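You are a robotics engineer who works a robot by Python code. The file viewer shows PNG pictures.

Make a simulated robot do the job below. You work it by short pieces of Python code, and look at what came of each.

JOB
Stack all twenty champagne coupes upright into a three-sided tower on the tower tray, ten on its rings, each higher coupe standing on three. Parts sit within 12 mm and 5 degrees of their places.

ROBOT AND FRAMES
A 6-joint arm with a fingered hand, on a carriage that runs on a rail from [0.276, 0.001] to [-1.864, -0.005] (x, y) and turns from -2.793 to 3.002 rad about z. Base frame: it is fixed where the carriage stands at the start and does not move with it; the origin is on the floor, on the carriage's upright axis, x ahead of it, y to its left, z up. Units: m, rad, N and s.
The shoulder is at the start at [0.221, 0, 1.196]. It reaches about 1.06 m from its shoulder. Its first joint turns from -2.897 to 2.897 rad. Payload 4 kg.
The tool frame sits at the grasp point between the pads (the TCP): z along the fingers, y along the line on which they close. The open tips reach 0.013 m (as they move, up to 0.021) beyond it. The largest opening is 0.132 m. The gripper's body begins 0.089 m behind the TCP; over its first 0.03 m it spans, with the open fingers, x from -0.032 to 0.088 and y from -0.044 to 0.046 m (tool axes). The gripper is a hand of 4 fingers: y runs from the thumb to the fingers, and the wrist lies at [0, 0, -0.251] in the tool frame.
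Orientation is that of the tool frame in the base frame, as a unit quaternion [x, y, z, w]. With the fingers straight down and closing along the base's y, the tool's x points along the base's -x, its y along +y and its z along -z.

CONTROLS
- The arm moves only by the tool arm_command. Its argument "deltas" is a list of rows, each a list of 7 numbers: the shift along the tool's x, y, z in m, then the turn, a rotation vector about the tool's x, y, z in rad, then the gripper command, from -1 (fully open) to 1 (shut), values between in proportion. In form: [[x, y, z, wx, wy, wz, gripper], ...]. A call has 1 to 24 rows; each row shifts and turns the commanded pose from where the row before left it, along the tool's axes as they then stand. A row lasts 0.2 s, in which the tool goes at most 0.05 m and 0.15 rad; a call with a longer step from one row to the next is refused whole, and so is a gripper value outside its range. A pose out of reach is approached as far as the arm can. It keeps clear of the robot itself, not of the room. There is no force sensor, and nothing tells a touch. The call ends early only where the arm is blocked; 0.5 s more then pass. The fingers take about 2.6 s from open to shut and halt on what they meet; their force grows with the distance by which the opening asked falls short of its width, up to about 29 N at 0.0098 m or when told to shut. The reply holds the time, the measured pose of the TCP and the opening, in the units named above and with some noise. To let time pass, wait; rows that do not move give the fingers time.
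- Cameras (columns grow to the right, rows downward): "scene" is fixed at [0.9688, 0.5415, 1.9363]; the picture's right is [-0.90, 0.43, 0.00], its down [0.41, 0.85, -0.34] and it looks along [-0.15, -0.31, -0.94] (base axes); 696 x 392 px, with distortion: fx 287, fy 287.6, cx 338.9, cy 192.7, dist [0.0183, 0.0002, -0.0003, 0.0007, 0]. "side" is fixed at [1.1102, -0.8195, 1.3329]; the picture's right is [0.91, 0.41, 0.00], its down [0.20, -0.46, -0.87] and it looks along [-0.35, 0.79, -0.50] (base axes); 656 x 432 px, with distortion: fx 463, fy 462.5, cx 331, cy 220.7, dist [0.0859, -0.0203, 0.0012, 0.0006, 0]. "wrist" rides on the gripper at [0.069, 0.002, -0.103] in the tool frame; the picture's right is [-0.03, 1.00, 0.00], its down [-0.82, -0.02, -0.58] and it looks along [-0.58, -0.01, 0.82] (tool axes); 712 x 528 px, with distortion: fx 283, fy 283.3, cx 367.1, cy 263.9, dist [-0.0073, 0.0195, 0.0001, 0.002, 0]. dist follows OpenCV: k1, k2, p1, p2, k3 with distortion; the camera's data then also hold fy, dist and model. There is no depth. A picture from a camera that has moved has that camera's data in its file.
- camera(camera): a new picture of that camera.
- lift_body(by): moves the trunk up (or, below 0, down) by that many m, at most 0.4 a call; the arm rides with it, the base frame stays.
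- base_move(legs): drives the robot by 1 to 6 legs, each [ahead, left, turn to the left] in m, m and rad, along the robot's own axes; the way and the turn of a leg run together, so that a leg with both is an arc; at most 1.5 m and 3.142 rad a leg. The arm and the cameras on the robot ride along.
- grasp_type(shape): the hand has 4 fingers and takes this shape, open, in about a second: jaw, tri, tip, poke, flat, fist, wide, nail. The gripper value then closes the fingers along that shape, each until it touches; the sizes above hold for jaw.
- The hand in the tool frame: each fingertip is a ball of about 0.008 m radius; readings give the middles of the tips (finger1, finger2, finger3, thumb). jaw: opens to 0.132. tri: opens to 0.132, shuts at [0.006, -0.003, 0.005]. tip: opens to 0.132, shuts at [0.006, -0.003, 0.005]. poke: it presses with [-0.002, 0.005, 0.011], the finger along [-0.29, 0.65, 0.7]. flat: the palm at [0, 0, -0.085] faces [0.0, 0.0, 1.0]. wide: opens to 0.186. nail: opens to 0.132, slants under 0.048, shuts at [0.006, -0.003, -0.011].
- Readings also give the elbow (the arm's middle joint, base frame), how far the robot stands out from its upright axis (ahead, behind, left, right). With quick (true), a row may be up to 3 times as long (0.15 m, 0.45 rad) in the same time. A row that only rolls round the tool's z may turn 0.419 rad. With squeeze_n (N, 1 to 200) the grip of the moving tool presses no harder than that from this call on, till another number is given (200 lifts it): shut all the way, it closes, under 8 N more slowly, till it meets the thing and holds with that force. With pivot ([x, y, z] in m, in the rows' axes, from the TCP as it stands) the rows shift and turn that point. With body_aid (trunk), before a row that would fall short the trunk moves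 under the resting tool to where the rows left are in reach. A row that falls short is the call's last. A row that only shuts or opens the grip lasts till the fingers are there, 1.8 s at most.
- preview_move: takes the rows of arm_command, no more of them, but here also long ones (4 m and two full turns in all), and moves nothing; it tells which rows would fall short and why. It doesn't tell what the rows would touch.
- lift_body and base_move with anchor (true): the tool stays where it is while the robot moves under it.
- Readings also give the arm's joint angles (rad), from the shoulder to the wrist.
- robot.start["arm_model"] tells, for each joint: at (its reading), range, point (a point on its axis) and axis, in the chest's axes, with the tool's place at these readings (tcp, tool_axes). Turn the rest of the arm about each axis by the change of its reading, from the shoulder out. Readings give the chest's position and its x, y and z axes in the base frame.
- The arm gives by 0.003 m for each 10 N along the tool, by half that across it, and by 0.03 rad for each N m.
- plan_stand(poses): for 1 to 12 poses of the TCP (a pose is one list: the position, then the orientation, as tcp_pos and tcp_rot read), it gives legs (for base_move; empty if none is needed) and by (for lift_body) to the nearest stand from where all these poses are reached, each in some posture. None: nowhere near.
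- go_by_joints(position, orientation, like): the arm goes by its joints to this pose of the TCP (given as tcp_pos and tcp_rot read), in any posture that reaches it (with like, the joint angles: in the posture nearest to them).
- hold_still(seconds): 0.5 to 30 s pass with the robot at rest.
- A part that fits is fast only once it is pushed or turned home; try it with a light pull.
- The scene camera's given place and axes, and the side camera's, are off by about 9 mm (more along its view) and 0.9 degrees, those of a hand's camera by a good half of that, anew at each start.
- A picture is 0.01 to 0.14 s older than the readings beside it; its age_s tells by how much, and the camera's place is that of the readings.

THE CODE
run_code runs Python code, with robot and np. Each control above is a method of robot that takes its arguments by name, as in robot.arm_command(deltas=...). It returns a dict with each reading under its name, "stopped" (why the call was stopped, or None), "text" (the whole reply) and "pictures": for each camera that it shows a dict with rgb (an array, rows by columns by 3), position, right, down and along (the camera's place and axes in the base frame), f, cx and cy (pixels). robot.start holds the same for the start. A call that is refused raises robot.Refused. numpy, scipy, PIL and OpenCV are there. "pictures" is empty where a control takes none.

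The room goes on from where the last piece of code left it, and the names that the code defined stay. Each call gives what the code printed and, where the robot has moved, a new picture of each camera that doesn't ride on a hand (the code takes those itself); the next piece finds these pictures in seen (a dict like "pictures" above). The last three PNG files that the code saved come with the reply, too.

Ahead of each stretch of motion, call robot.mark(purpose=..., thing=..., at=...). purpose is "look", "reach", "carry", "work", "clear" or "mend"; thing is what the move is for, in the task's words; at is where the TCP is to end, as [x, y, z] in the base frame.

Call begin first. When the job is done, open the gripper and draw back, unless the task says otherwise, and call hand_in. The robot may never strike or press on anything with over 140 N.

Request:
begin()

```text
The code runs in /workdir/runs/start0.
time_s: 0.0
tcp_pos: [0.7063, -0.3408, 0.9916]
tcp_rot: [0.0, 1.0, 0.0, 0.001]
width: 0.1322
shape: jaw
fingertips: [[0.0181, 0.0742, 0.005], [-0.0177, 0.0738, 0.0052], [-0.0179, -0.0736, 0.005], [0.0184, -0.0742, 0.0052]]
joint angles: [0.613, 0.712, 0.0, 1.679, 0.0, 0.75, -2.183]
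elbow: [0.472, -0.1763, 1.4924]
trunk travel left (down, up): [-0.511, 0.117]
robot x, y, heading: [0.0046, -0.0007, -0.0]
stands out: [0.77, 2.095, 0.248, 0.424]
chest position: [0.2226, -0.0004, 1.1962]
chest axes: [[1.0, 0.0, 0.0], [0.0, 1.0, 0.0], [0.0, 0.0, 1.0]]
at 0 s; pictures: scene, side
```

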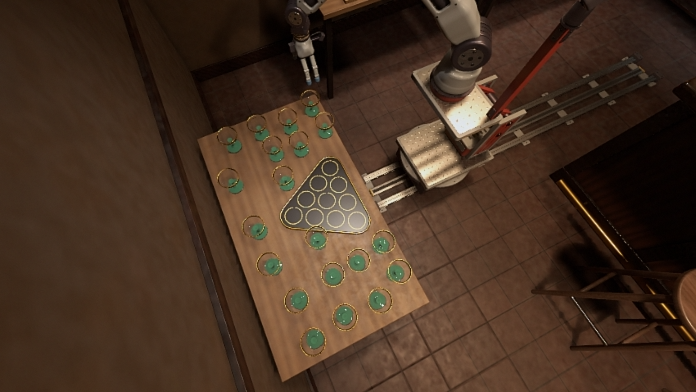

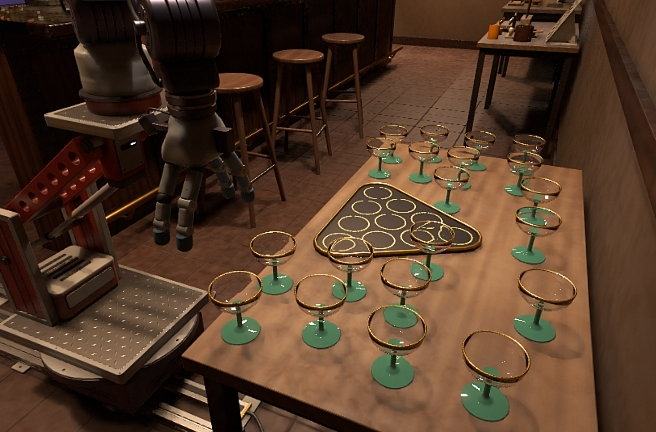

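```python
import numpy as np, cv2, json
from PIL import Image
s=robot.start
for k,v in s.items():
    if k=='pictures':
        for c,p in v.items():
            print(c,{kk:(vv if kk!='rgb' else vv.shape) for kk,vv in p.items()})
    else: print(k,':',v)
def up(img,name,box=None,sc=3):
    if box is not None: img=img[box[1]:box[3],box[0]:box[2]]
    Image.fromarray(cv2.resize(img,None,fx=sc,fy=sc,interpolation=cv2.INTER_CUBIC)).save(name)
up(s['pictures']['scene']['rgb'],'a.png',(180,70,450,392),4)
up(s['pictures']['side']['rgb'],'b.png',(170,100,620,432),3)
w=robot.camera(camera='wrist')
print(w['text'])
up(w['pictures']['wrist']['rgb'],'c.png',None,2)
print([a for a in dir(robot) if not a.startswith('_')])
```

```text
stopped : None
text : time_s: 0.0
tcp_pos: [0.7063, -0.3408, 0.9916]
tcp_rot: [0.0, 1.0, 0.0, 0.001]
width: 0.1322
shape: jaw
fingertips: [[0.0181, 0.0742, 0.005], [-0.0177, 0.0738, 0.0052], [-0.0179, -0.0736, 0.005], [0.0184, -0.0742, 0.0052]]
joint angles: [0.613, 0.712, 0.0, 1.679, 0.0, 0.75, -2.183]
elbow: [0.472, -0.1763, 1.4924]
trunk travel left (down, up): [-0.511, 0.117]
robot x, y, heading: [0.0046, -0.0007, -0.0]
stands out: [0.77, 2.095, 0.248, 0.424]
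chest position: [0.2226, -0.0004, 1.1962]
chest axes: [[1.0, 0.0, 0.0], [0.0, 1.0, 0.0], [0.0, 0.0, 1.0]]
time_s : 0.0
tcp_pos : [0.7063, -0.3408, 0.9916]
tcp_rot : [0.0, 1.0, 0.0, 0.001]
width : 0.1322
shape : jaw
fingertips : [[0.0181, 0.0742, 0.005], [-0.0177, 0.0738, 0.0052], [-0.0179, -0.0736, 0.005], [0.0184, -0.0742, 0.0052]]
joint angles : [0.613, 0.712, 0.0, 1.679, 0.0, 0.75, -2.183]
elbow : [0.472, -0.1763, 1.4924]
trunk travel left (down, up) : [-0.511, 0.117]
robot x, y, heading : [0.0046, -0.0007, -0.0]
stands out : [0.77, 2.095, 0.248, 0.424]
chest position : [0.2226, -0.0004, 1.1962]
chest axes : [[1.0, 0.0, 0.0], [0.0, 1.0, 0.0], [0.0, 0.0, 1.0]]
scene {'position': array([0.9688, 0.5415, 1.9363]), 'right': array([-0.901 ,  0.4339,  0.    ]), 'down': array([ 0.4074,  0.8459, -0.3442]), 'along': array([-0.1494, -0.3101, -0.9389]), 'f': 287.0, 'cx': 338.9, 'cy': 192.7, 'fy': 287.6, 'dist': array([ 0.0183,  0.0002, -0.0003,  0.0007,  0.    ]), 'model': 'radial', 'age_s': 0.04, 'rgb': (392, 696, 3)}
wrist {'position': array([ 0.6369, -0.3381,  1.0945]), 'right': array([ 2.660e-02,  9.997e-01, -3.000e-04]), 'down': array([ 0.8159, -0.0215,  0.5779]), 'along': array([ 0.5776, -0.0157, -0.8161]), 'f': 283.0, 'cx': 367.1, 'cy': 263.9, 'fy': 283.3, 'dist': array([-0.0073,  0.0195,  0.0001,  0.002 ,  0.    ]), 'model': 'radial', 'age_s': 0.028, 'rgb': (528, 712, 3)}
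side {'position': array([ 1.1102, -0.8195,  1.3329]), 'right': array([0.9143, 0.405 , 0.    ]), 'down': array([ 0.203 , -0.4583, -0.8653]), 'along': array([-0.3505,  0.7911, -0.5013]), 'f': 463.0, 'cx': 331.0, 'cy': 220.7, 'fy': 462.5, 'dist': array([ 0.0859, -0.0203,  0.0012,  0.0006,  0.    ]), 'model': 'radial', 'age_s': 0.042, 'rgb': (432, 656, 3)}
arm_model : {'at': [0.61209, 0.71244, 0.0, 1.67918, -0.00017, 0.74997, -2.18288], 'range': [[-2.86234, 2.86234], [-1.46608, 2.05949], [0.0, 0.0], [0.03491, 2.56563], [-2.86234, 2.86234], [-2.00713, 2.00713], [-3.00197, 3.00197]], 'point': [[0.0, 0.0, -0.1625], [0.0, 0.0, 0.0], [0.0681, -0.0478, 0.0963], [0.2516, -0.1767, 0.2947], [0.3428, -0.2406, 0.234], [0.4854, -0.3407, 0.0469], [0.4854, -0.3408, -0.0231]], 'axis': [[0.0, 0.0, -1.0], [0.5746, 0.8185, 0.0], [0.0, 0.0, 0.0], [0.5746, 0.8185, 0.0], [0.5579, -0.3916, -0.7317], [0.5745, 0.8185, -0.0001], [0.0, -0.0001, -1.0]], 'slides': [False, False, False, False, False, False, False], 'tcp': [0.4854, -0.3408, -0.2045], 'tool_axes': [[-1.0, -0.0001, 0.0], [-0.0001, 1.0, -0.0001], [0.0, -0.0001, -1.0]]}
taken
['Refused', 'start']
at 0 s; pictures: a.png, b.png, c.png
```

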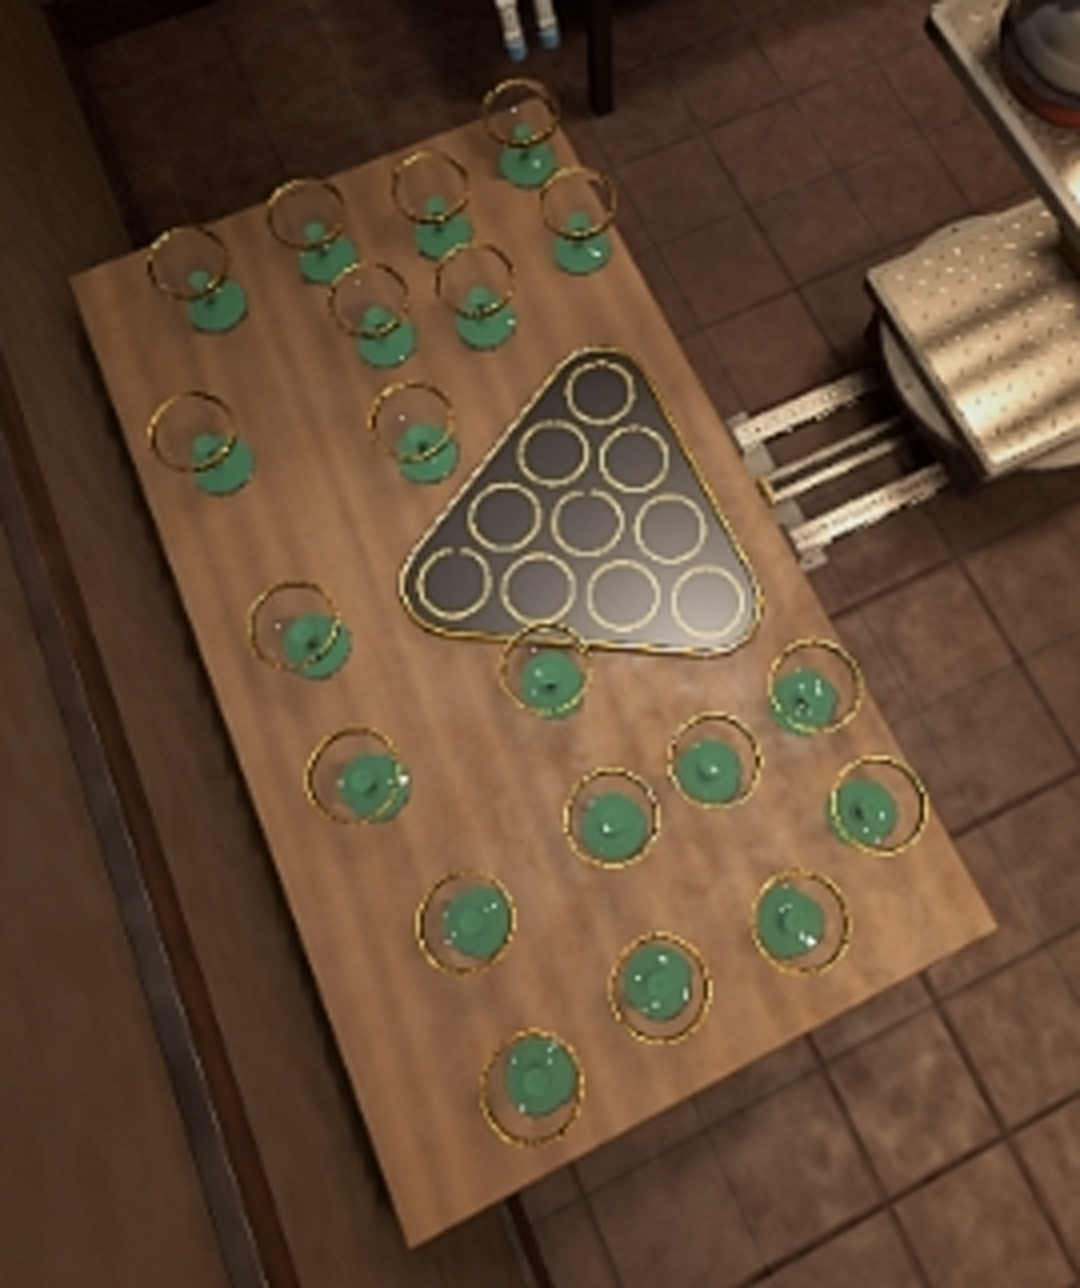

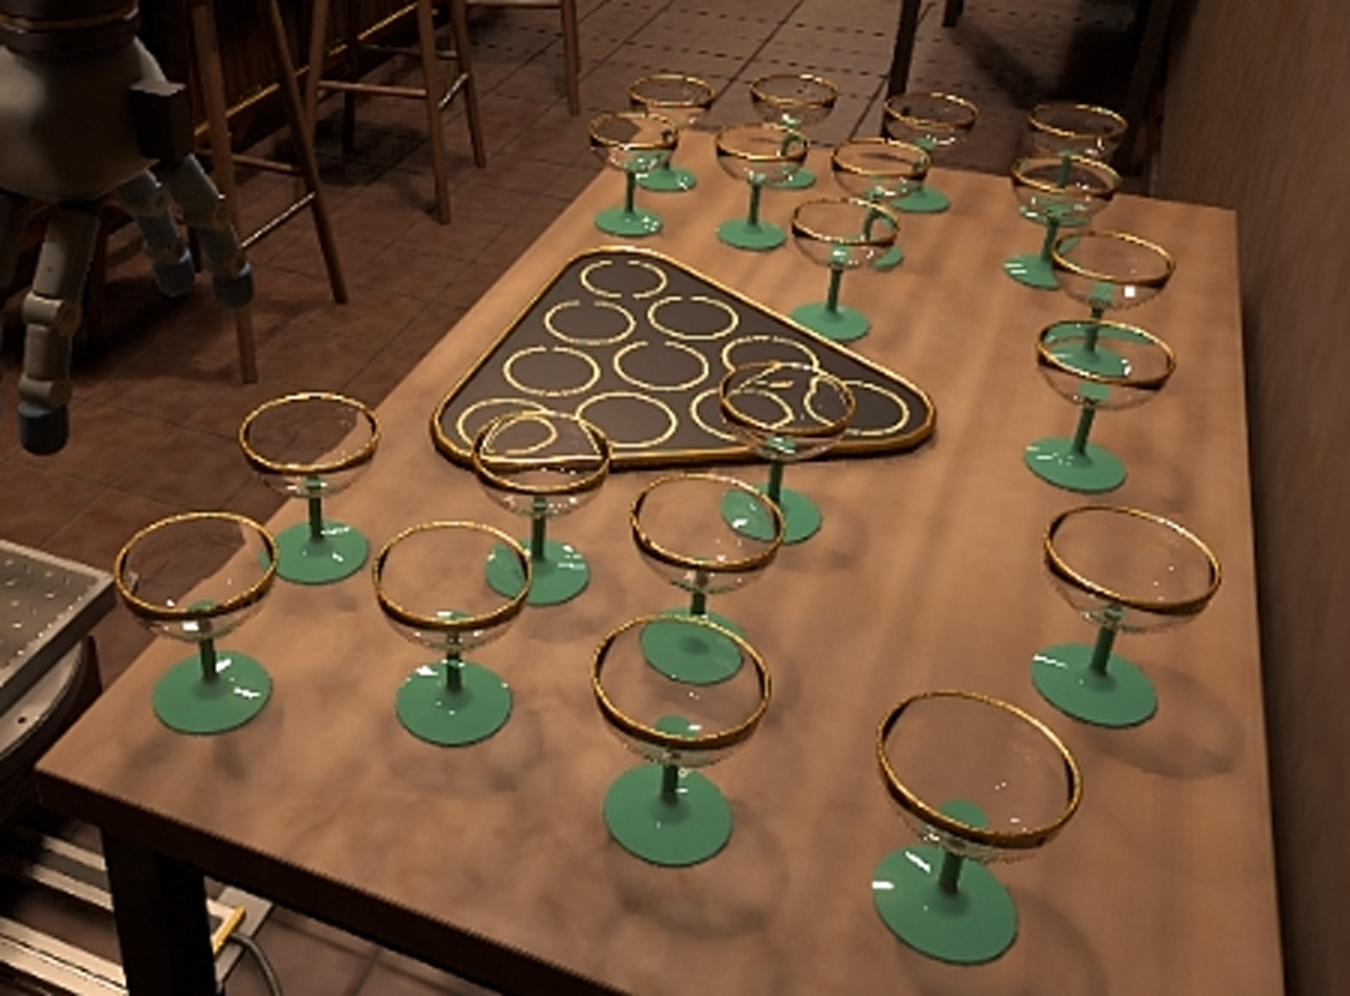

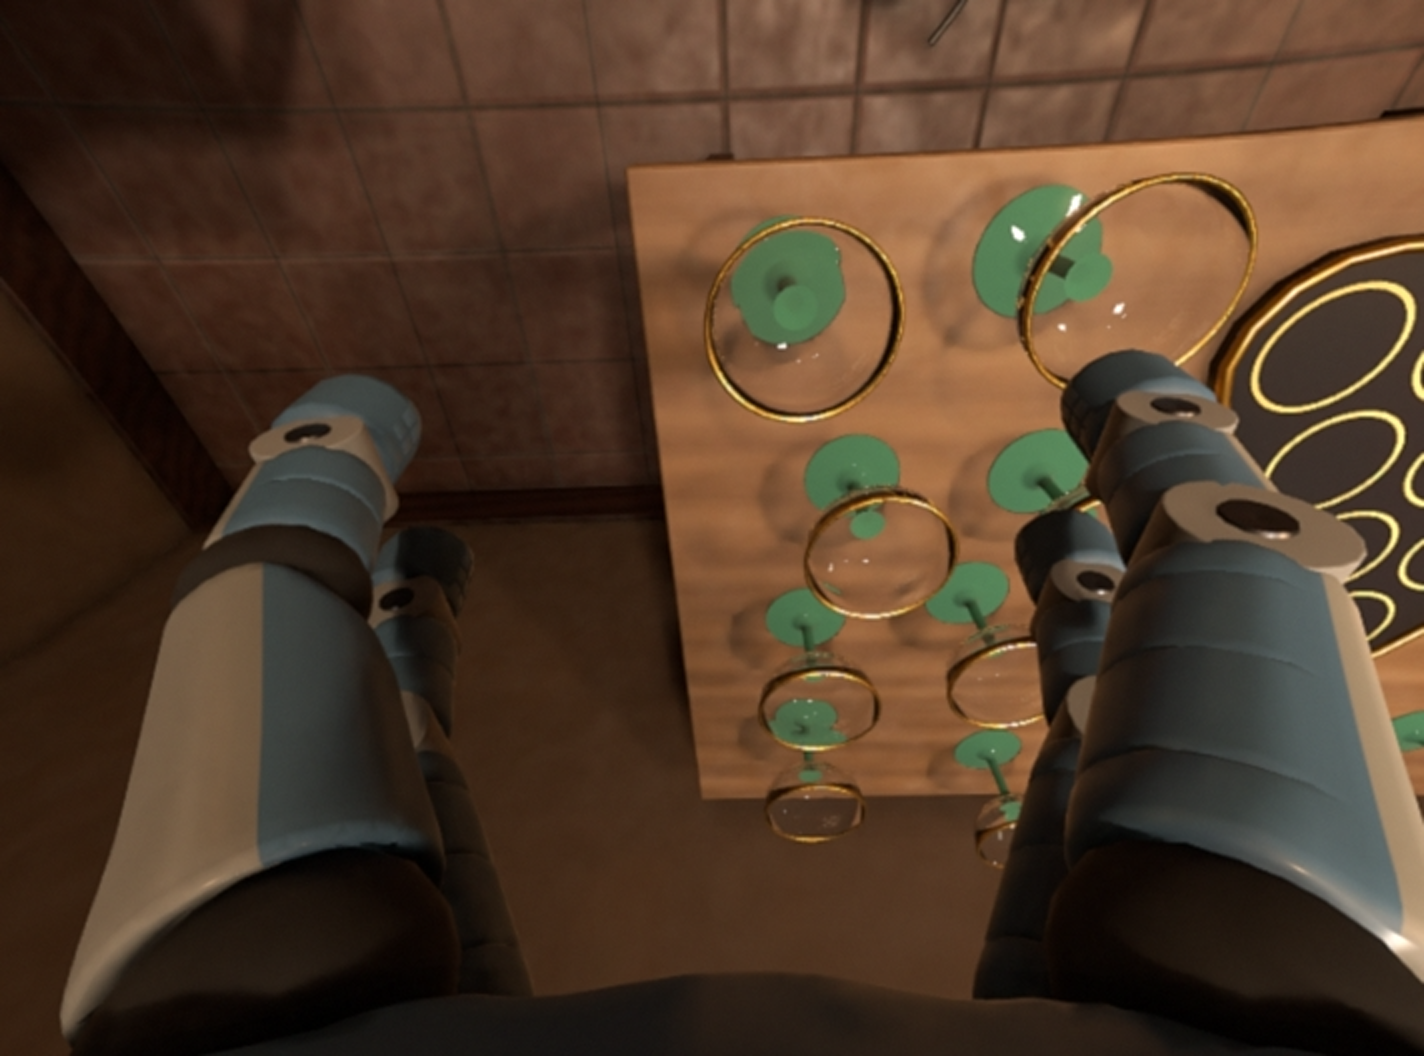

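```python
from scipy.spatial.transform import Rotation as Rot
from scipy.optimize import least_squares
np.set_printoptions(precision=4,suppress=True,linewidth=160)
P0={c:dict(s['pictures'][c]) for c in s['pictures']}
def camR(c):
    M=np.array([c['right'],c['down'],c['along']]).T
    U,_,Vt=np.linalg.svd(M); return U@Vt
def proj(c,X,d=None):
    R=camR(c);p=np.array(c['position'])
    if d is not None:
        R=R@Rot.from_rotvec(d[3:]).as_matrix(); p=p+d[:3]
    Y=(np.atleast_2d(X)-p)@R
    x=Y[:,0]/Y[:,2];y=Y[:,1]/Y[:,2]
    k1,k2,p1,p2,k3=c['dist'];r2=x*x+y*y
    f=1+k1*r2+k2*r2*r2+k3*r2**3
    xd=x*f+2*p1*x*y+p2*(r2+2*x*x);yd=y*f+p1*(r2+2*y*y)+2*p2*x*y
    return np.stack([c['f']*xd+c['cx'],c['fy']*yd+c['cy']],1)
def ray(c,uv):
    K=np.array([[c['f'],0,c['cx']],[0,c['fy'],c['cy']],[0,0,1]])
    n=cv2.undistortPoints(np.array(uv,float).reshape(-1,1,2),K,np.array(c['dist'])).reshape(-1,2)
    return np.c_[n,np.ones(len(n))]@camR(c).T
def onz(c,uv,z):
    r=ray(c,uv);p=np.array(c['position']);t=(z-p[2])/r[:,2];return p+r*t[:,None]
def tri(cs,uvs):
    A=np.zeros((3,3));b=np.zeros(3)
    for c,uv in zip(cs,uvs):
        r=ray(c,uv)[0];r/=np.linalg.norm(r);M=np.eye(3)-np.outer(r,r);A+=M;b+=M@c['position']
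    X=np.linalg.solve(A,b);return X,[np.round(proj(c,X)[0]-uv,1) for c,uv in zip(cs,uvs)]
sc_r=np.array([(520,114),(578,203),(430,187),(306,214),(188,262),(475,281),(369,299),(412,422),(193,432),(295,626),(545,670),(814,686),(714,759),(354,776),(611,817),(879,805),(466,922),(801,922),(660,987),(532,1087)])/4+[180,70]-0.5
sc_f=np.array([(527,162),(582,247),(443,233),(328,258),(217,305),(485,322),(387,340),(428,453),(222,465),(317,646),(553,685),(803,703),(708,772),(376,787),(613,826),(861,813),(477,920),(790,920),(658,982),(541,1076)])/4+[180,70]-0.5
sd_r=np.array([(197,566),(310,434),(452,574),(681,680),(979,768),(541,452),(707,521),(787,398),(1132,558),(1106,353),(845,220),(633,130),(762,143),(1114,257),(880,158),(671,91),(1064,177),(793,91),(930,111),(1077,121)])/3+[170,100]-0.5
sd_f=np.array([(212,692),(316,552),(453,701),(668,813),(944,902),(537,572),(691,647),(772,512),(1094,684),(1075,464),(831,322),(628,222),(751,234),(1090,355),(868,251),(664,178),(1040,270),(783,175),(918,199),(1060,210)])/3+[170,100]-0.5
G=[]
for i in range(20):
    a=tri([P0['scene'],P0['side']],[sc_r[i],sd_r[i]]);b=tri([P0['scene'],P0['side']],[sc_f[i],sd_f[i]])
    print(i,a,b[0]);G.append(a[0])
G=np.array(G)
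sc_g=np.array([(600,391),(634,458),(670,528),(707,601),(553,453),(587,523),(623,595),(504,516),(538,589),(454,583)])/4+[180,70]-0.5
sd_g=np.array([(505,426),(551,370),(589,322),(623,279),(625,420),(660,365),(692,317),(742,413),(769,359),(856,407)])/3+[170,100]-0.5
RG=[]
for i in range(10):
    a=tri([P0['scene'],P0['side']],[sc_g[i],sd_g[i]]);print(a);RG.append(a[0])
RG=np.array(RG)
```

```text
0 (array([ 0.7086, -0.3073,  0.8316]), [array([ 0.7, -0.8]), array([2.6, 1.1])]) [ 0.7087 -0.3089  0.738 ]
1 (array([ 0.6997, -0.1654,  0.835 ]), [array([ 0.6, -0.7]), array([2. , 0.8])]) [ 0.6987 -0.1677  0.7398]
2 (array([ 0.8432, -0.2569,  0.8335]), [array([ 0.4, -0.3]), array([1.3, 0.4])]) [ 0.8432 -0.2581  0.7386]
3 (array([ 0.9839, -0.2844,  0.8316]), [array([ 0., -0.]), array([0.2, 0. ])]) [ 0.983  -0.2857  0.737 ]
4 (array([ 1.1256, -0.2827,  0.831 ]), [array([-0.7,  0.2]), array([-2.2, -0.4])]) [ 1.1248 -0.2823  0.737 ]
5 (array([ 0.8442, -0.1227,  0.8346]), [array([ 0.5, -0.4]), array([1.4, 0.4])]) [ 0.8443 -0.1248  0.7387]
6 (array([ 0.9594, -0.151 ,  0.8348]), [array([ 0., -0.]), array([0.1, 0. ])]) [ 0.9583 -0.1526  0.7374]
7 (array([0.9711, 0.0051, 0.8362]), [array([ 0.2, -0.1]), array([0.4, 0.1])]) [0.9702 0.0024 0.7424]
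8 (array([ 1.1842, -0.0844,  0.8334]), [array([-0.7,  0.2]), array([-1.9, -0.2])]) [ 1.1843 -0.0855  0.739 ]
9 (array([1.1583, 0.1573, 0.8359]), [array([-0.6,  0.3]), array([-1.3, -0.1])]) [1.1587 0.155  0.7419]
10 (array([0.951 , 0.3041, 0.8416]), [array([ 0.5, -0.3]), array([1. , 0.1])]) [0.9503 0.3012 0.7444]
11 (array([0.7227, 0.4288, 0.8443]), [array([ 1.2, -1. ]), array([1.9, 0.6])]) [0.7213 0.4297 0.7457]
12 (array([0.8428, 0.4491, 0.8432]), [array([ 0.5, -0.4]), array([0.9, 0.2])]) [0.8425 0.4497 0.7468]
13 (array([1.1556, 0.3174, 0.8404]), [array([-0.4,  0.2]), array([-0.7, -0. ])]) [1.1557 0.3186 0.7495]
14 (array([0.9522, 0.4546, 0.8431]), [array([ 0.5, -0.3]), array([0.8, 0.1])]) [0.9536 0.4558 0.747 ]
15 (array([0.7226, 0.551 , 0.8456]), [array([ 1.1, -0.9]), array([1.6, 0.4])]) [0.7215 0.551  0.7478]
16 (array([1.1085, 0.4798, 0.8398]), [array([ 0.2, -0.1]), array([0.3, 0. ])]) [1.1083 0.4775 0.7472]
17 (array([0.8364, 0.6087, 0.8432]), [array([ 0.8, -0.6]), array([1.2, 0.2])]) [0.8353 0.6086 0.7489]
18 (array([0.9745, 0.6023, 0.8431]), [array([ 0.5, -0.3]), array([0.7, 0.1])]) [0.9764 0.603  0.7473]
19 (array([1.108 , 0.6248, 0.8437]), [array([ 0.2, -0.1]), array([ 0.2, -0. ])]) [1.1103 0.6275 0.7481]
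(array([0.7608, 0.0186, 0.7494]), [array([ 0.7, -0.6]), array([1.8, 0.6])])
(array([0.7624, 0.1103, 0.7514]), [array([ 0.6, -0.5]), array([1.4, 0.5])])
(array([0.7625, 0.2011, 0.7517]), [array([ 0.7, -0.6]), array([1.4, 0.4])])
(array([0.763 , 0.2915, 0.7526]), [array([ 0.7, -0.6]), array([1.4, 0.4])])
(array([0.8415, 0.0652, 0.7493]), [array([ 0.5, -0.4]), array([1.3, 0.3])])
(array([0.8414, 0.1566, 0.7504]), [array([ 0.7, -0.5]), array([1.4, 0.4])])
(array([0.8415, 0.247 , 0.7517]), [array([ 0.6, -0.4]), array([1.1, 0.3])])
(array([0.9214, 0.1105, 0.7507]), [array([ 0.4, -0.3]), array([0.8, 0.2])])
(array([0.9208, 0.2019, 0.7514]), [array([ 0.5, -0.3]), array([1. , 0.2])])
(array([1.    , 0.1567, 0.7501]), [array([ 0.3, -0.2]), array([0.7, 0.1])])
at 0 s; pictures: none, as the robot has not moved
```

```python
def avgpic(cam,n=6):
    ps=[robot.camera(camera=cam)['pictures'][cam] for _ in range(n)]
    p=dict(ps[-1]);p['rgb']=np.mean([q['rgb'].astype(float) for q in ps],0).round().astype(np.uint8)
    p['position']=np.mean([q['position'] for q in ps],0)
    for k in ('right','down','along'): p[k]=np.mean([q[k] for q in ps],0)
    print(cam,np.std([q['position'] for q in ps],0),np.std([q['along'] for q in ps],0))
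    return p
A0={c:avgpic(c) for c in ('scene','side','wrist')}
up(A0['wrist']['rgb'],'a.png',(330,70,712,300),4)
up(A0['side']['rgb'],'b.png',(190,220,440,400),6)
im=A0['side']['rgb'].astype(float)/255
up((np.clip(im**0.6,0,1)*255).astype(np.uint8),'c.png',(110,60,300,270),5)
r=robot.camera(camera='wrist');print(r.keys())
for i in (19,4,8,16,18,13):
    try: print(i,robot.plan_stand(poses=[[*G[i][:2],0.84,0,1,0,0]])['text'])
    except Exception as e: print(e)
```

```text
scene [0. 0. 0.] [0. 0. 0.]
side [0. 0. 0.] [0. 0. 0.]
wrist [0. 0. 0.] [0. 0. 0.]
dict_keys(['stopped', 'text', 'taken', 'pictures'])
19 legs: [[0.2789, 0.0007, 0.0], [0.0, 0.0, 0.524]]
by: -0.1
4 legs: [[0.2789, 0.0007, 0.0]]
by: -0.1
8 legs: [[0.2789, 0.0007, 0.0]]
by: -0.1
16 legs: [[0.2789, 0.0007, 0.0], [0.0, 0.0, 0.262]]
by: -0.1
18 legs: [[0.2789, 0.0007, 0.0], [0.0, 0.0, 0.524]]
by: -0.1
13 legs: [[0.2789, 0.0007, 0.0]]
by: -0.2
at 0 s; pictures: scene, side, a.png, b.png, c.png
```

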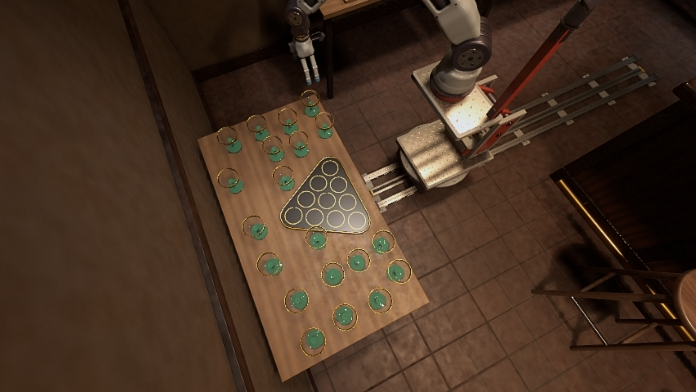

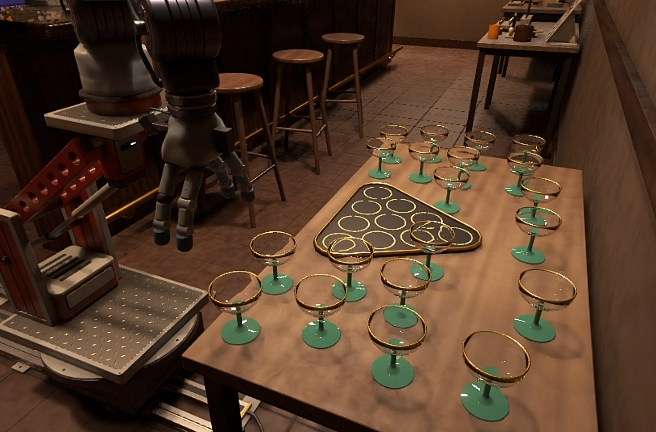

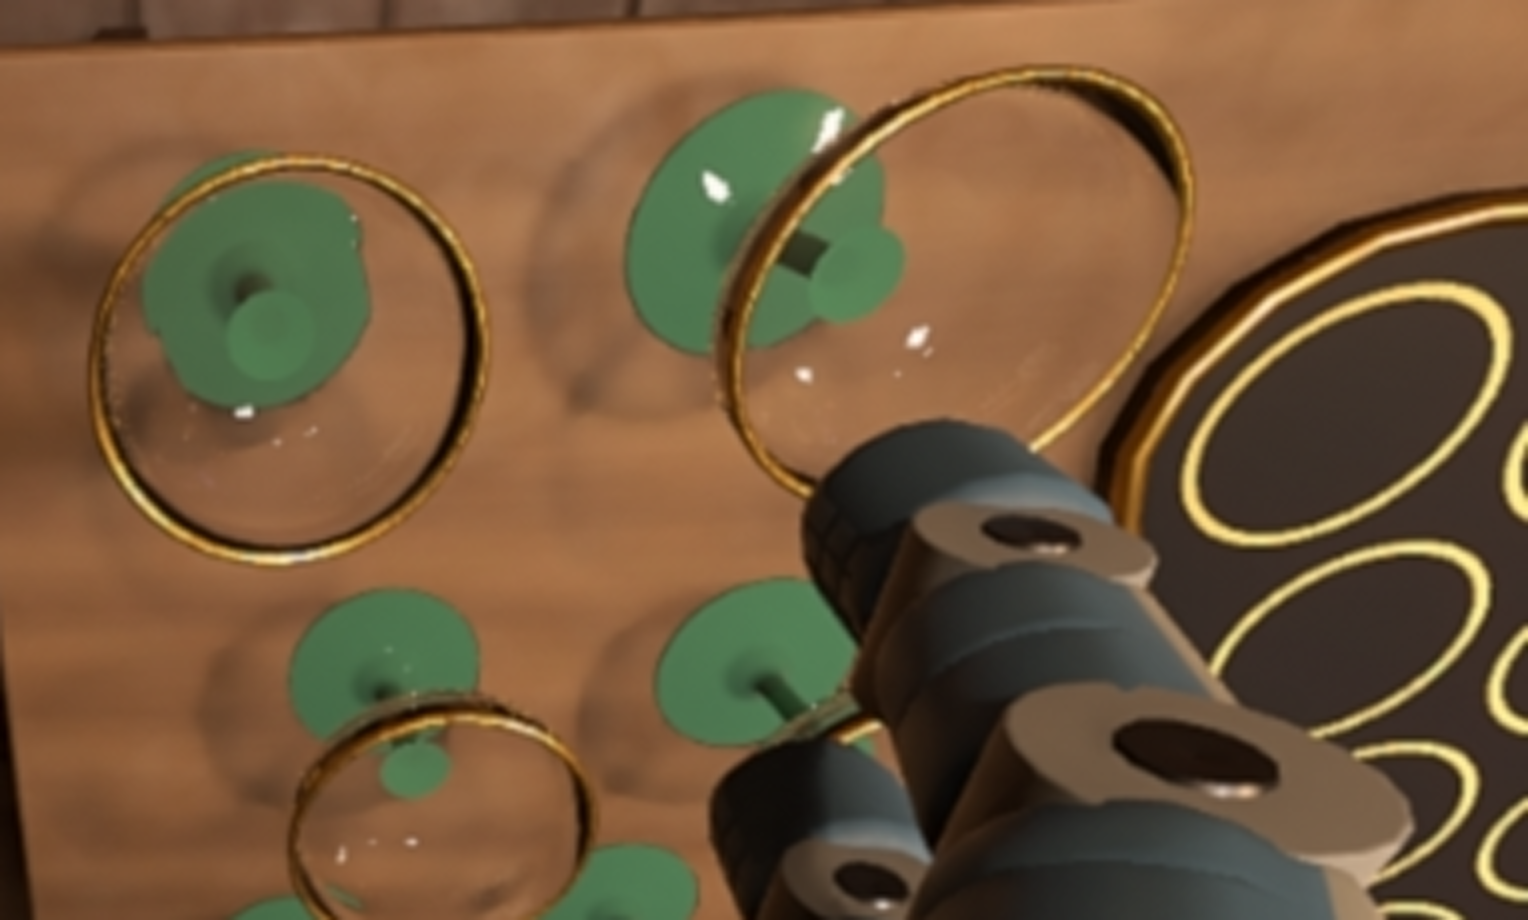

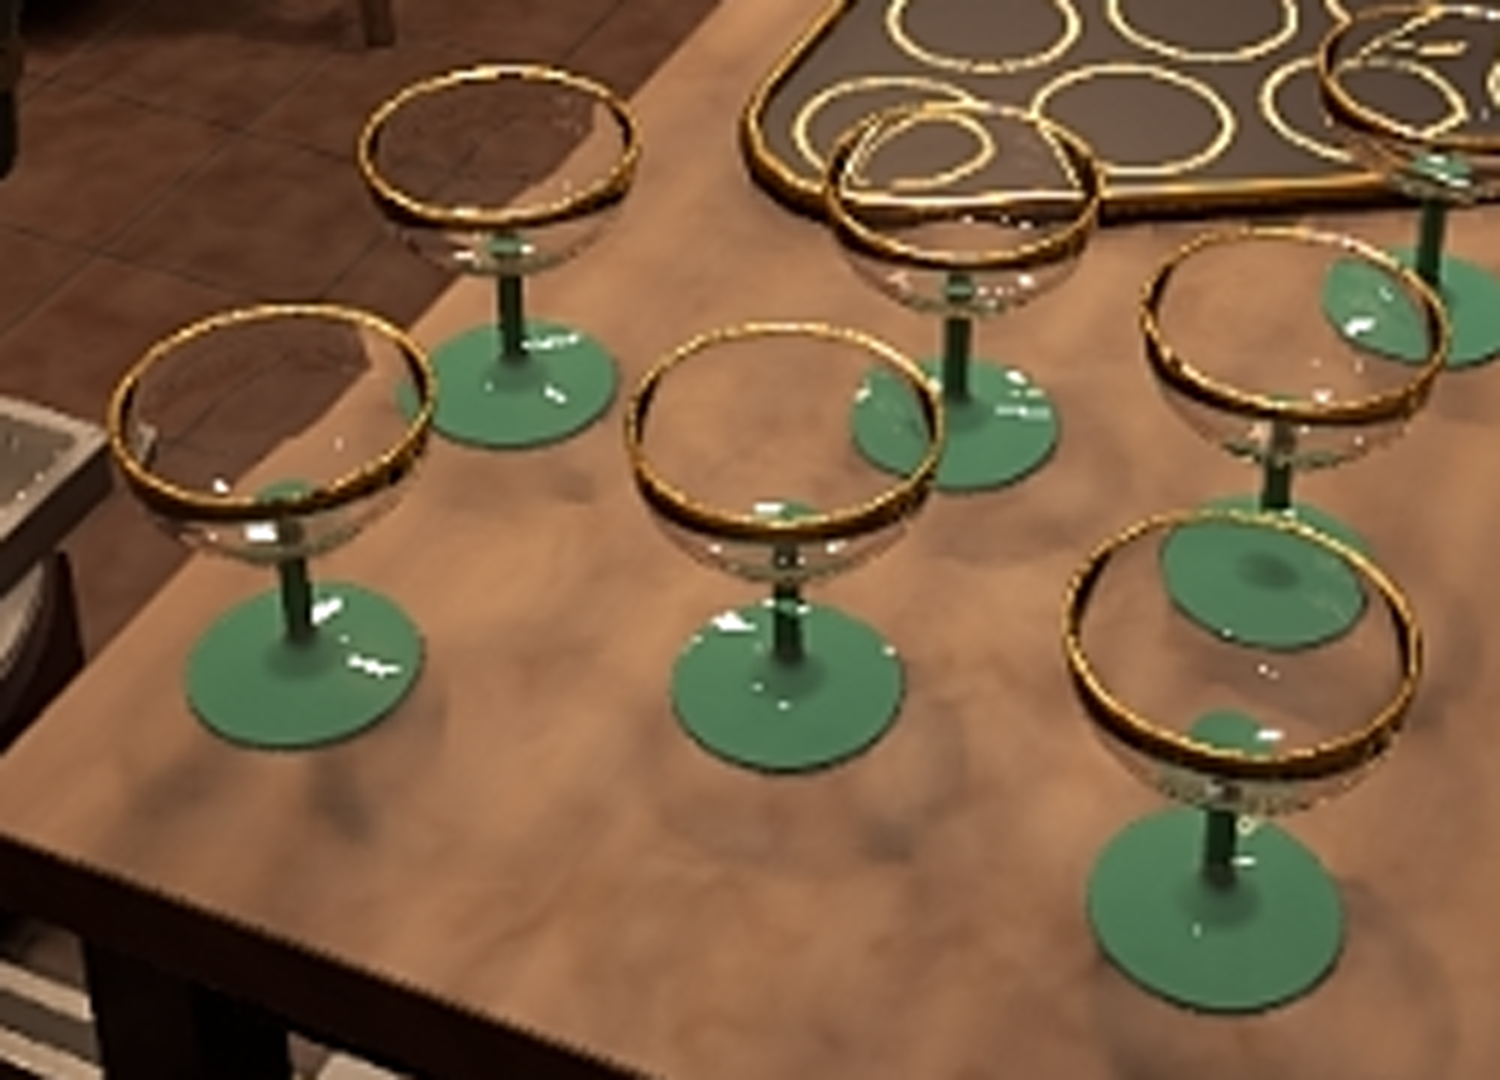

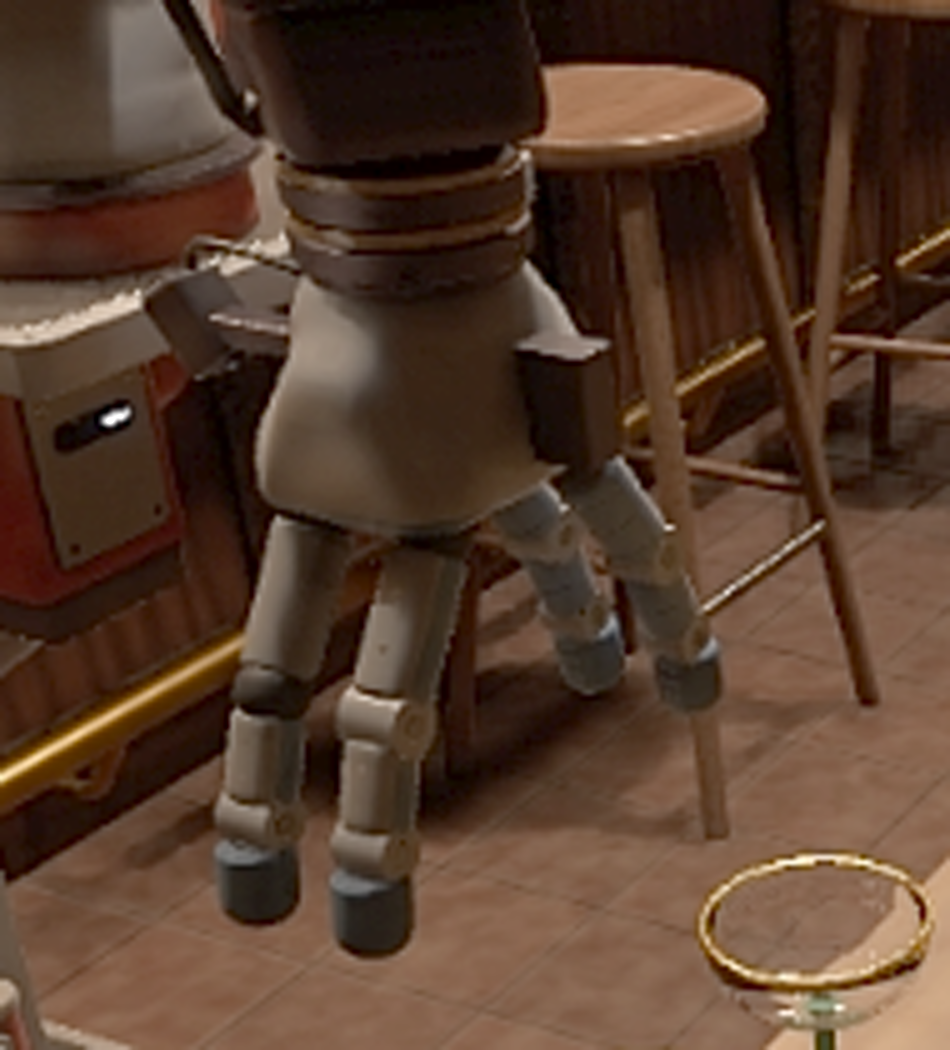

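```python
from scipy.ndimage import map_coordinates, gaussian_filter
def feats(p):
    if 'F' not in p:
        im=p['rgb'].astype(float)
        p['F']={'gold':gaussian_filter(im[...,1]-im[...,2]+0.25*im[...,0],0.5),
                'ring':gaussian_filter(im[...,1]+im[...,0],0.5),
                'green':gaussian_filter(im[...,1]-im[...,0],0.5)}
    return p['F']
def circ(C,r,th,Rm=None):
    L=np.c_[r*np.cos(th),r*np.sin(th),0*th]
    return np.array(C)+(L if Rm is None else L@Rm.T)
def measure(p,C,r,kind,d=None,w=3,n=48,Rm=None):
    th=np.linspace(0,2*np.pi,n,endpoint=False)
    X=circ(C,r,th,Rm)
    if np.any((X-p['position'])@p['along']<0.03): return None
    uv=proj(p,X,d);t=proj(p,circ(C,r,th+0.01,Rm),d)-uv
    nn=np.c_[t[:,1],-t[:,0]];nn/=np.linalg.norm(nn,axis=1)[:,None]
    nn*=np.sign(np.sum(nn*(uv-uv.mean(0)),1))[:,None]
    ss=np.arange(-w-2,w+2.01,0.25)
    pts=uv[:,None]+ss[None,:,None]*nn[:,None]
    H,W=p['rgb'].shape[:2]
    ok=(pts[...,0].min(1)>1)&(pts[...,0].max(1)<W-2)&(pts[...,1].min(1)>1)&(pts[...,1].max(1)<H-2)
    F=map_coordinates(feats(p)[kind],[pts[...,1],pts[...,0]],order=1,mode='nearest')
    if kind=='green':
        S=F[:,4:-12]-F[:,12:-4]
        S=np.where((F[:,:-16]>8)&(F[:,16:]<5),S,0);thr=18
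    else:
        S=F[:,8:-8]-np.maximum(F[:,:-16],F[:,16:])*0.5-0.25*(F[:,:-16]+F[:,16:]);thr=12 if kind=='gold' else 50
    k=S.argmax(1);i=np.arange(n);ok&=(S[i,k]>thr)&(k>0)&(k<S.shape[1]-1)
    k=np.clip(k,1,S.shape[1]-2);a,b,c=S[i,k-1],S[i,k],S[i,k+1]
    off=ss[8:-8][k]+0.25*np.clip(0.5*(a-c)/(a-2*b+c-1e-9),-.5,.5)
    if ok.sum()<6: return None
    return th[ok],(uv+off[:,None]*nn)[ok],nn[ok]
# coarse bundle on hand-picked centres
wr_r={0:(804,319),2:(881,556),3:(819,708),4:(815,811),1:(1140,285)}
wr_f={1:(1037,251),2:(852,474),3:(805,617),6:(967,593),8:(988,749),5:(1040,472)}
cams=['scene','side','wrist']
def unpack(x): return x[:18].reshape(3,6),x[18:58].reshape(20,2),x[58:78].reshape(10,2),x[78:]
def res(x):
    D,XY,RXY,(zt,zr,zg)=unpack(x)
    Xr=np.c_[XY,np.full(20,zr)];Xf=np.c_[XY,np.full(20,zt)];Xg=np.c_[RXY,np.full(10,zg)]
    r=[proj(A0['scene'],Xr,D[0])-sc_r,proj(A0['side'],Xr,D[1])-sd_r,proj(A0['scene'],Xf,D[0])-sc_f,proj(A0['side'],Xf,D[1])-sd_f,proj(A0['scene'],Xg,D[0])-sc_g,proj(A0['side'],Xg,D[1])-sd_g]
    r=[a.ravel()/0.5 for a in r]
    for i,u in wr_r.items(): r.append((proj(A0['wrist'],Xr[i],D[2])[0]-(np.array(u)/2-.5))/3)
    for i,u in wr_f.items(): r.append((proj(A0['wrist'],Xf[i],D[2])[0]-(np.array(u)/2-.5))/1.5)
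    r+= [D[0]/([.006]*3+[.01]*3),D[1]/([.006]*3+[.01]*3),D[2]/([.003]*3+[.006]*3)]
    return np.concatenate(r)
x0=np.r_[np.zeros(18),G[:,:2].ravel(),RG[:,:2].ravel(),0.742,0.838,0.75]
o=least_squares(res,x0,loss='soft_l1',x_scale=0.01)
D,XY,RXY,zz=unpack(o.x);print(D,zz,np.std(o.fun));print(XY);print(RXY)
def overlay(p,items,name,d=None,box=None,sc=3,pts=None):
    img=p['rgb'];box=box or (0,0,img.shape[1],img.shape[0])
    im=cv2.resize(np.ascontiguousarray(img[box[1]:box[3],box[0]:box[2]]),None,fx=sc,fy=sc,interpolation=cv2.INTER_CUBIC)
    th=np.linspace(0,2*np.pi,40,endpoint=False)
    for it in items:
        X=circ(it[0],it[1],th,it[2] if len(it)>2 else None)
        if np.any((X-p['position'])@p['along']<0.03): continue
        for u in (proj(p,X,d)-box[:2]+0.5)*sc-0.5:
            if np.all(np.abs(u)<1e4): cv2.circle(im,(int(round(u[0])),int(round(u[1]))),1,(0,255,255),-1)
    if pts is not None:
        for u in (np.array(pts)-box[:2]+0.5)*sc-0.5: cv2.circle(im,(int(round(u[0])),int(round(u[1]))),2,(255,0,255),-1)
    Image.fromarray(im).save(name)
its=[([*q,zz[1]],0.043) for q in XY]+[([*q,zz[0]],0.035) for q in XY]+[([*q,zz[2]],0.037) for q in RXY]
overlay(A0['side'],its,'a.png',D[1],(170,100,620,432),3)
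overlay(A0['wrist'],its,'b.png',D[2],(330,70,712,440),3)
```

```text
[[-0.0013  0.0011  0.0141 -0.001  -0.     -0.0032]
 [-0.0074  0.0068 -0.0057 -0.005   0.0061 -0.0036]
 [ 0.0017 -0.0016 -0.0003 -0.0009 -0.0019  0.0005]] [0.7396 0.8345 0.7469] 0.6051317932439453
[[ 0.7109 -0.3118]
 [ 0.7009 -0.1705]
 [ 0.8445 -0.2613]
 [ 0.9844 -0.2893]
 [ 1.1257 -0.286 ]
 [ 0.8452 -0.1288]
 [ 0.9598 -0.1566]
 [ 0.9714  0.0002]
 [ 1.1846 -0.0888]
 [ 1.1596  0.1533]
 [ 0.9508  0.3015]
 [ 0.7202  0.4301]
 [ 0.8418  0.4505]
 [ 1.1572  0.3185]
 [ 0.9527  0.4567]
 [ 0.7198  0.5541]
 [ 1.1089  0.4807]
 [ 0.8347  0.6126]
 [ 0.9752  0.6064]
 [ 1.11    0.6312]]
[[0.7609 0.015 ]
 [0.7623 0.1077]
 [0.7622 0.1989]
 [0.7624 0.2902]
 [0.8418 0.0615]
 [0.8413 0.1535]
 [0.8413 0.2451]
 [0.9216 0.1078]
 [0.9206 0.1997]
 [1.0002 0.154 ]]
at 0 s; pictures: a.png, b.png
```

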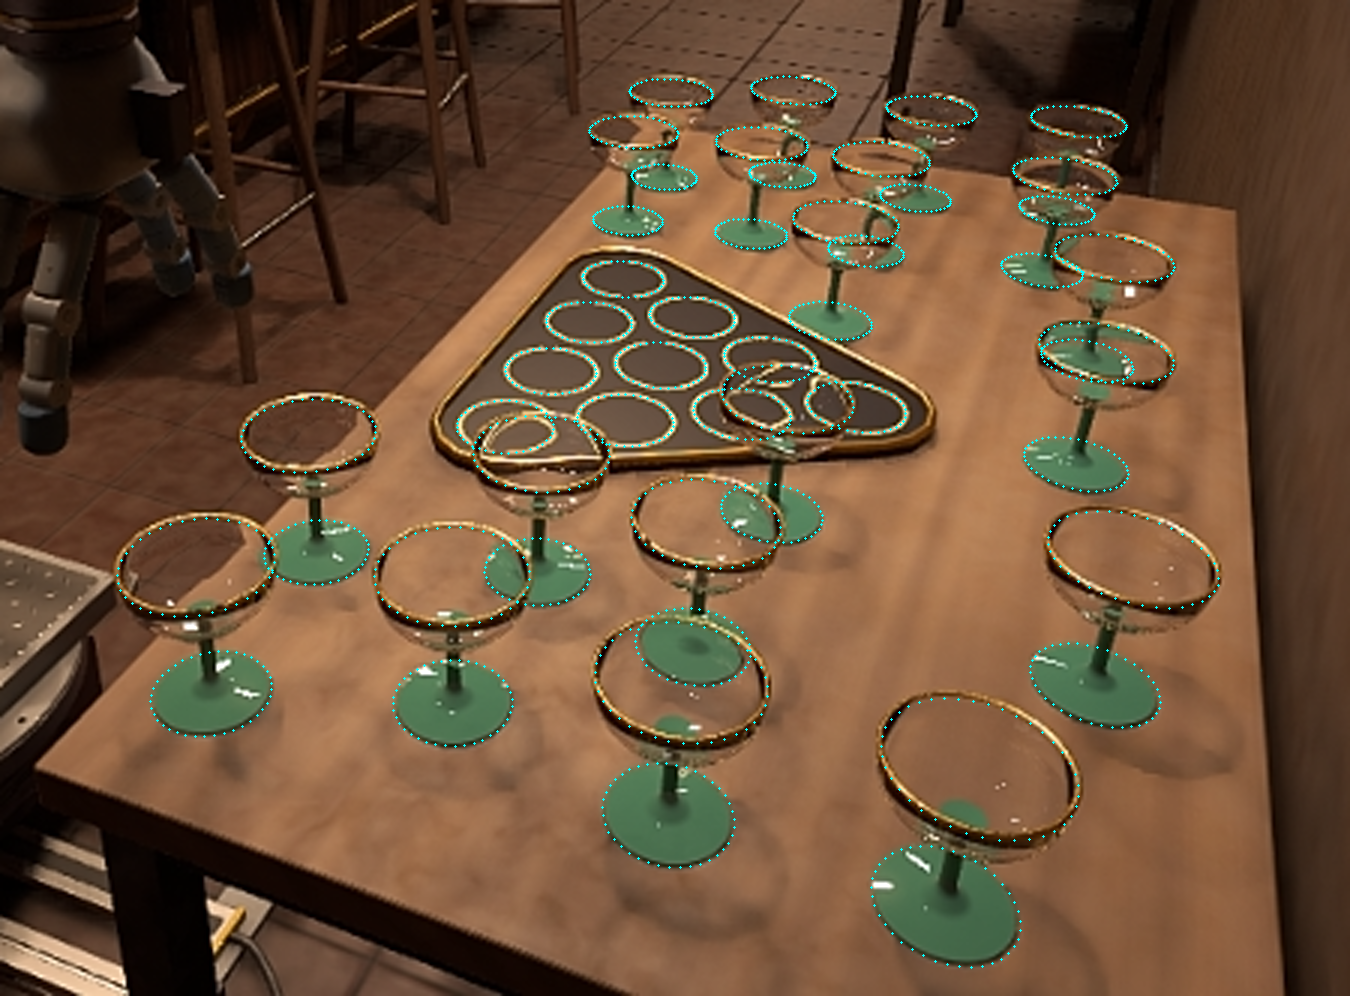

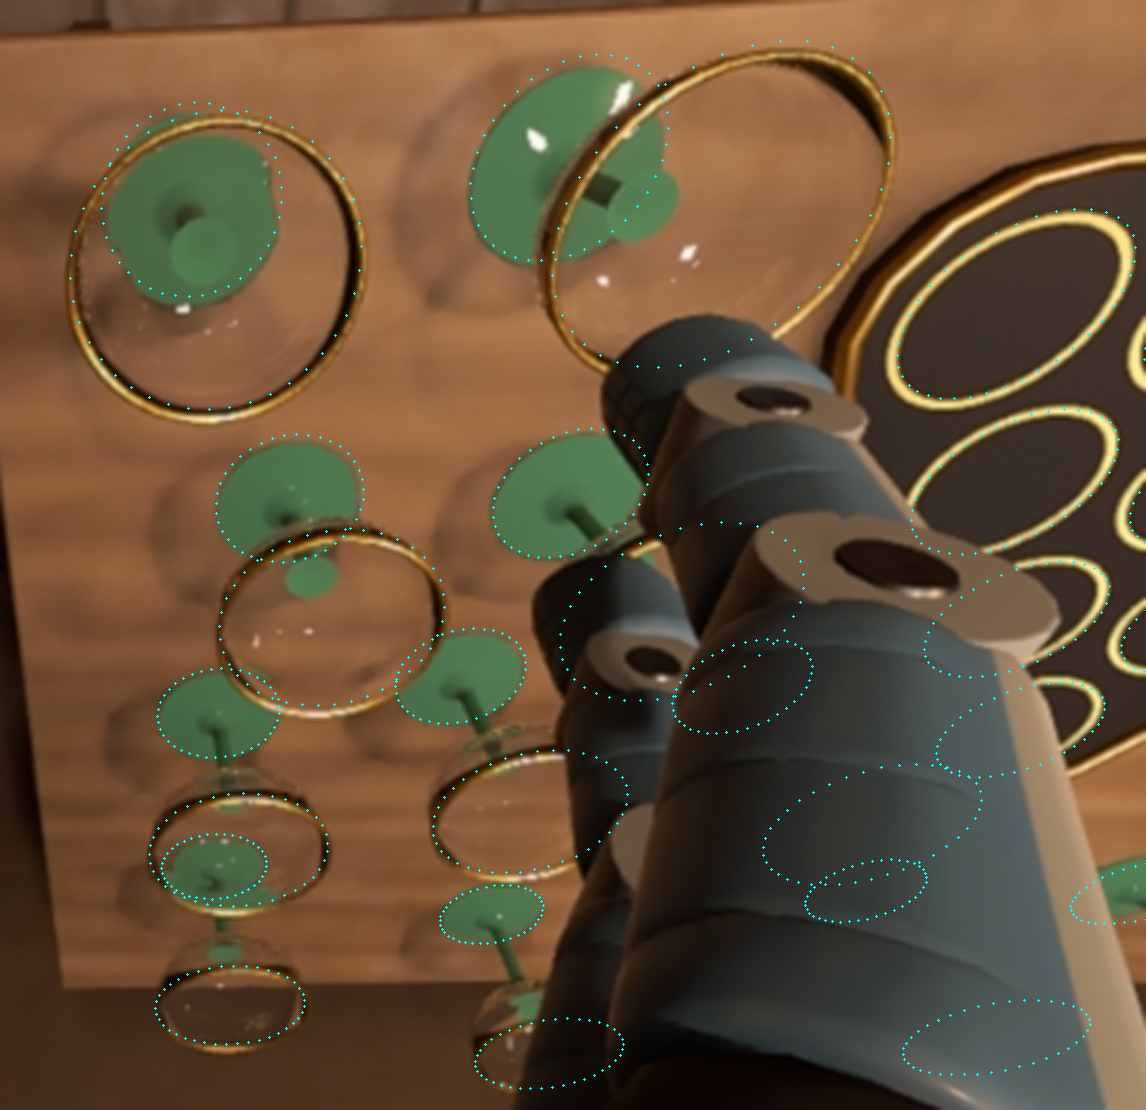

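```python
LAT=np.array([(-1,-1.5),(-1,-.5),(-1,.5),(-1,1.5),(0,-1),(0,0),(0,1),(1,-.5),(1,.5),(2,0)],float)*[np.sqrt(3)/2,1]
def lattice(L,pts=LAT):
    c,sn=np.cos(L[2]),np.sin(L[2]);return L[:2]+L[3]*pts@np.array([[c,sn],[-sn,c]])
M={'D':D.copy(),'XY':XY.copy(),'L':np.array([0.8414,0.1535,0,0.0915]),'z':np.array([0.7396,0.836,0.7469]),'r':np.array([0.034,0.043,0.037])}
KIND=['green','gold','ring']
VIEWS=[dict(p=A0[c],cam=i,cups=list(range(20)),rings=list(range(10)),d=np.zeros(6)) for i,c in enumerate(cams)]
def centre(M,k,i):
    return np.r_[(lattice(M['L'])[i] if k==2 else M['XY'][i]),M['z'][k]]
def collect(w):
    for v in VIEWS:
        ob=[]
        for k in range(3):
            for i in (v['rings'] if k==2 else v['cups']):
                m=measure(v['p'],centre(M,k,i),M['r'][k],KIND[k],M['D'][v['cam']]+v['d'],w=w*(1.6 if v['cam']==2 else 1))
                if m is not None: ob.append(np.c_[np.full(len(m[0]),k),np.full(len(m[0]),i),m[0],m[1],m[2]])
        v['ob']=np.concatenate(ob)
def vres(M,v,d):
    ob=v['ob'];k=ob[:,0].astype(int);i=ob[:,1].astype(int)
    C=np.r_[M['XY'],lattice(M['L'])][i+20*(k==2)]
    X=np.c_[C+M['r'][k][:,None]*np.c_[np.cos(ob[:,2]),np.sin(ob[:,2])],M['z'][k]]
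    return np.sum((proj(v['p'],X,M['D'][v['cam']]+d)-ob[:,3:5])*ob[:,5:7],1)
EXTRA=[]
def bundle():
    wv=[v for v in VIEWS if v['cam']==2]
    def un(x): return {'D':x[:18].reshape(3,6),'XY':x[18:58].reshape(20,2),'L':x[58:62],'z':x[62:65],'r':x[65:68]},x[68:].reshape(-1,6)
    def f(x):
        m,dd=un(x);r=[];j=0
        for v in VIEWS:
            if v['cam']==2: e=vres(m,v,dd[j]);j+=1
            else: e=vres(m,v,np.zeros(6))
            r.append(np.sign(e)*np.sqrt(np.log1p((e/0.5)**2))*0.5)
        Dm=m['D']
        r+=[Dm[0]/([.006,.006,.01]+[.01]*3),Dm[1]/([.007]*3+[.01]*3),Dm[2]/([.003]*3+[.006]*3),(dd/([.0003]*3+[.001]*3)).ravel()]
        for (ci,X,uv,sg) in EXTRA: r.append((proj(A0[cams[ci]],X,Dm[ci])[0]-uv)/sg)
        return np.concatenate(r)
    x0=np.r_[M['D'].ravel(),M['XY'].ravel(),M['L'],M['z'],M['r'],np.ravel([v['d'] for v in wv])]
    o=least_squares(f,x0,x_scale=0.001,max_nfev=25)
    m,dd=un(o.x);M.update({k:v.copy() for k,v in m.items()})
    for v,d in zip(wv,dd): v['d']=d.copy()
    return o
import time;t=time.time()
for w in (3,2.5,1.5,1.25):
    collect(w);o=bundle()
print(time.time()-t)
for k,v in M.items(): print(k,v)
sd=np.sqrt(np.diag(np.linalg.inv(o.jac.T@o.jac)));print(sd[:18],sd[58:68])
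for v in VIEWS:
    e=vres(M,v,v['d']);print(v['cam'],[(int((v['ob'][:,0]==k).sum()),round(float(np.median(np.abs(e[v['ob'][:,0]==k]))),2),round(float(np.median(e[v['ob'][:,0]==k])),2)) for k in range(3)])
def items(): return [(centre(M,k,i),M['r'][k]) for k in range(3) for i in range(10 if k==2 else 20)]
overlay(A0['wrist'],items(),'b.png',M['D'][2]+VIEWS[2]['d'],(330,70,712,440),3)
tcp=np.array(s['tcp_pos']);Rt=Rot.from_quat(s['tcp_rot']).as_matrix()
tips=tcp+np.array(s['fingertips'])@Rt.T
overlay(A0['side'],[(t,0.008) for t in tips],'a.png',M['D'][1],(140,160,270,270),8,proj(A0['side'],tips,M['D'][1]))
overlay(A0['scene'],[],'c.png',M['D'][0],(280,30,340,100),12,proj(A0['scene'],tips,M['D'][0]))
```

```text
5.997166156768799
D [[-0.0006  0.004   0.0083  0.0035 -0.0016 -0.0036]
 [-0.0056  0.0079 -0.0071 -0.0031  0.0051 -0.0042]
 [ 0.0012 -0.0024  0.0006  0.0003  0.002   0.0053]]
XY [[ 0.7124 -0.311 ]
 [ 0.7031 -0.17  ]
 [ 0.8461 -0.2611]
 [ 0.9848 -0.2888]
 [ 1.1252 -0.2851]
 [ 0.8464 -0.1292]
 [ 0.9614 -0.1557]
 [ 0.9716 -0.0015]
 [ 1.1837 -0.0886]
 [ 1.1588  0.1519]
 [ 0.9507  0.2997]
 [ 0.7218  0.4287]
 [ 0.8424  0.4505]
 [ 1.1548  0.315 ]
 [ 0.9526  0.4549]
 [ 0.7213  0.5518]
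 [ 1.1091  0.4794]
 [ 0.8361  0.6105]
 [ 0.9749  0.6043]
 [ 1.1078  0.6272]]
L [0.8426 0.1532 0.0008 0.0912]
z [0.7412 0.8387 0.7486]
r [0.0339 0.0431 0.037 ]
[0.0044 0.005  0.0054 0.0023 0.0025 0.0038 0.0039 0.0041 0.0029 0.0007 0.0033 0.002  0.0026 0.0026 0.0027 0.0014 0.0025 0.0032] [0.0031 0.0034 0.0039 0.0005 0.0037 0.0033 0.0036 0.0002 0.0002 0.0002]
0 [(837, 0.28, 0.18), (360, 0.22, -0.14), (464, 0.13, 0.01)]
1 [(726, 0.18, -0.09), (608, 0.23, 0.09), (425, 0.13, 0.0)]
2 [(292, 0.19, -0.06), (154, 0.17, 0.03), (141, 0.06, -0.01)]
at 0 s; pictures: b.png, a.png, c.png
```

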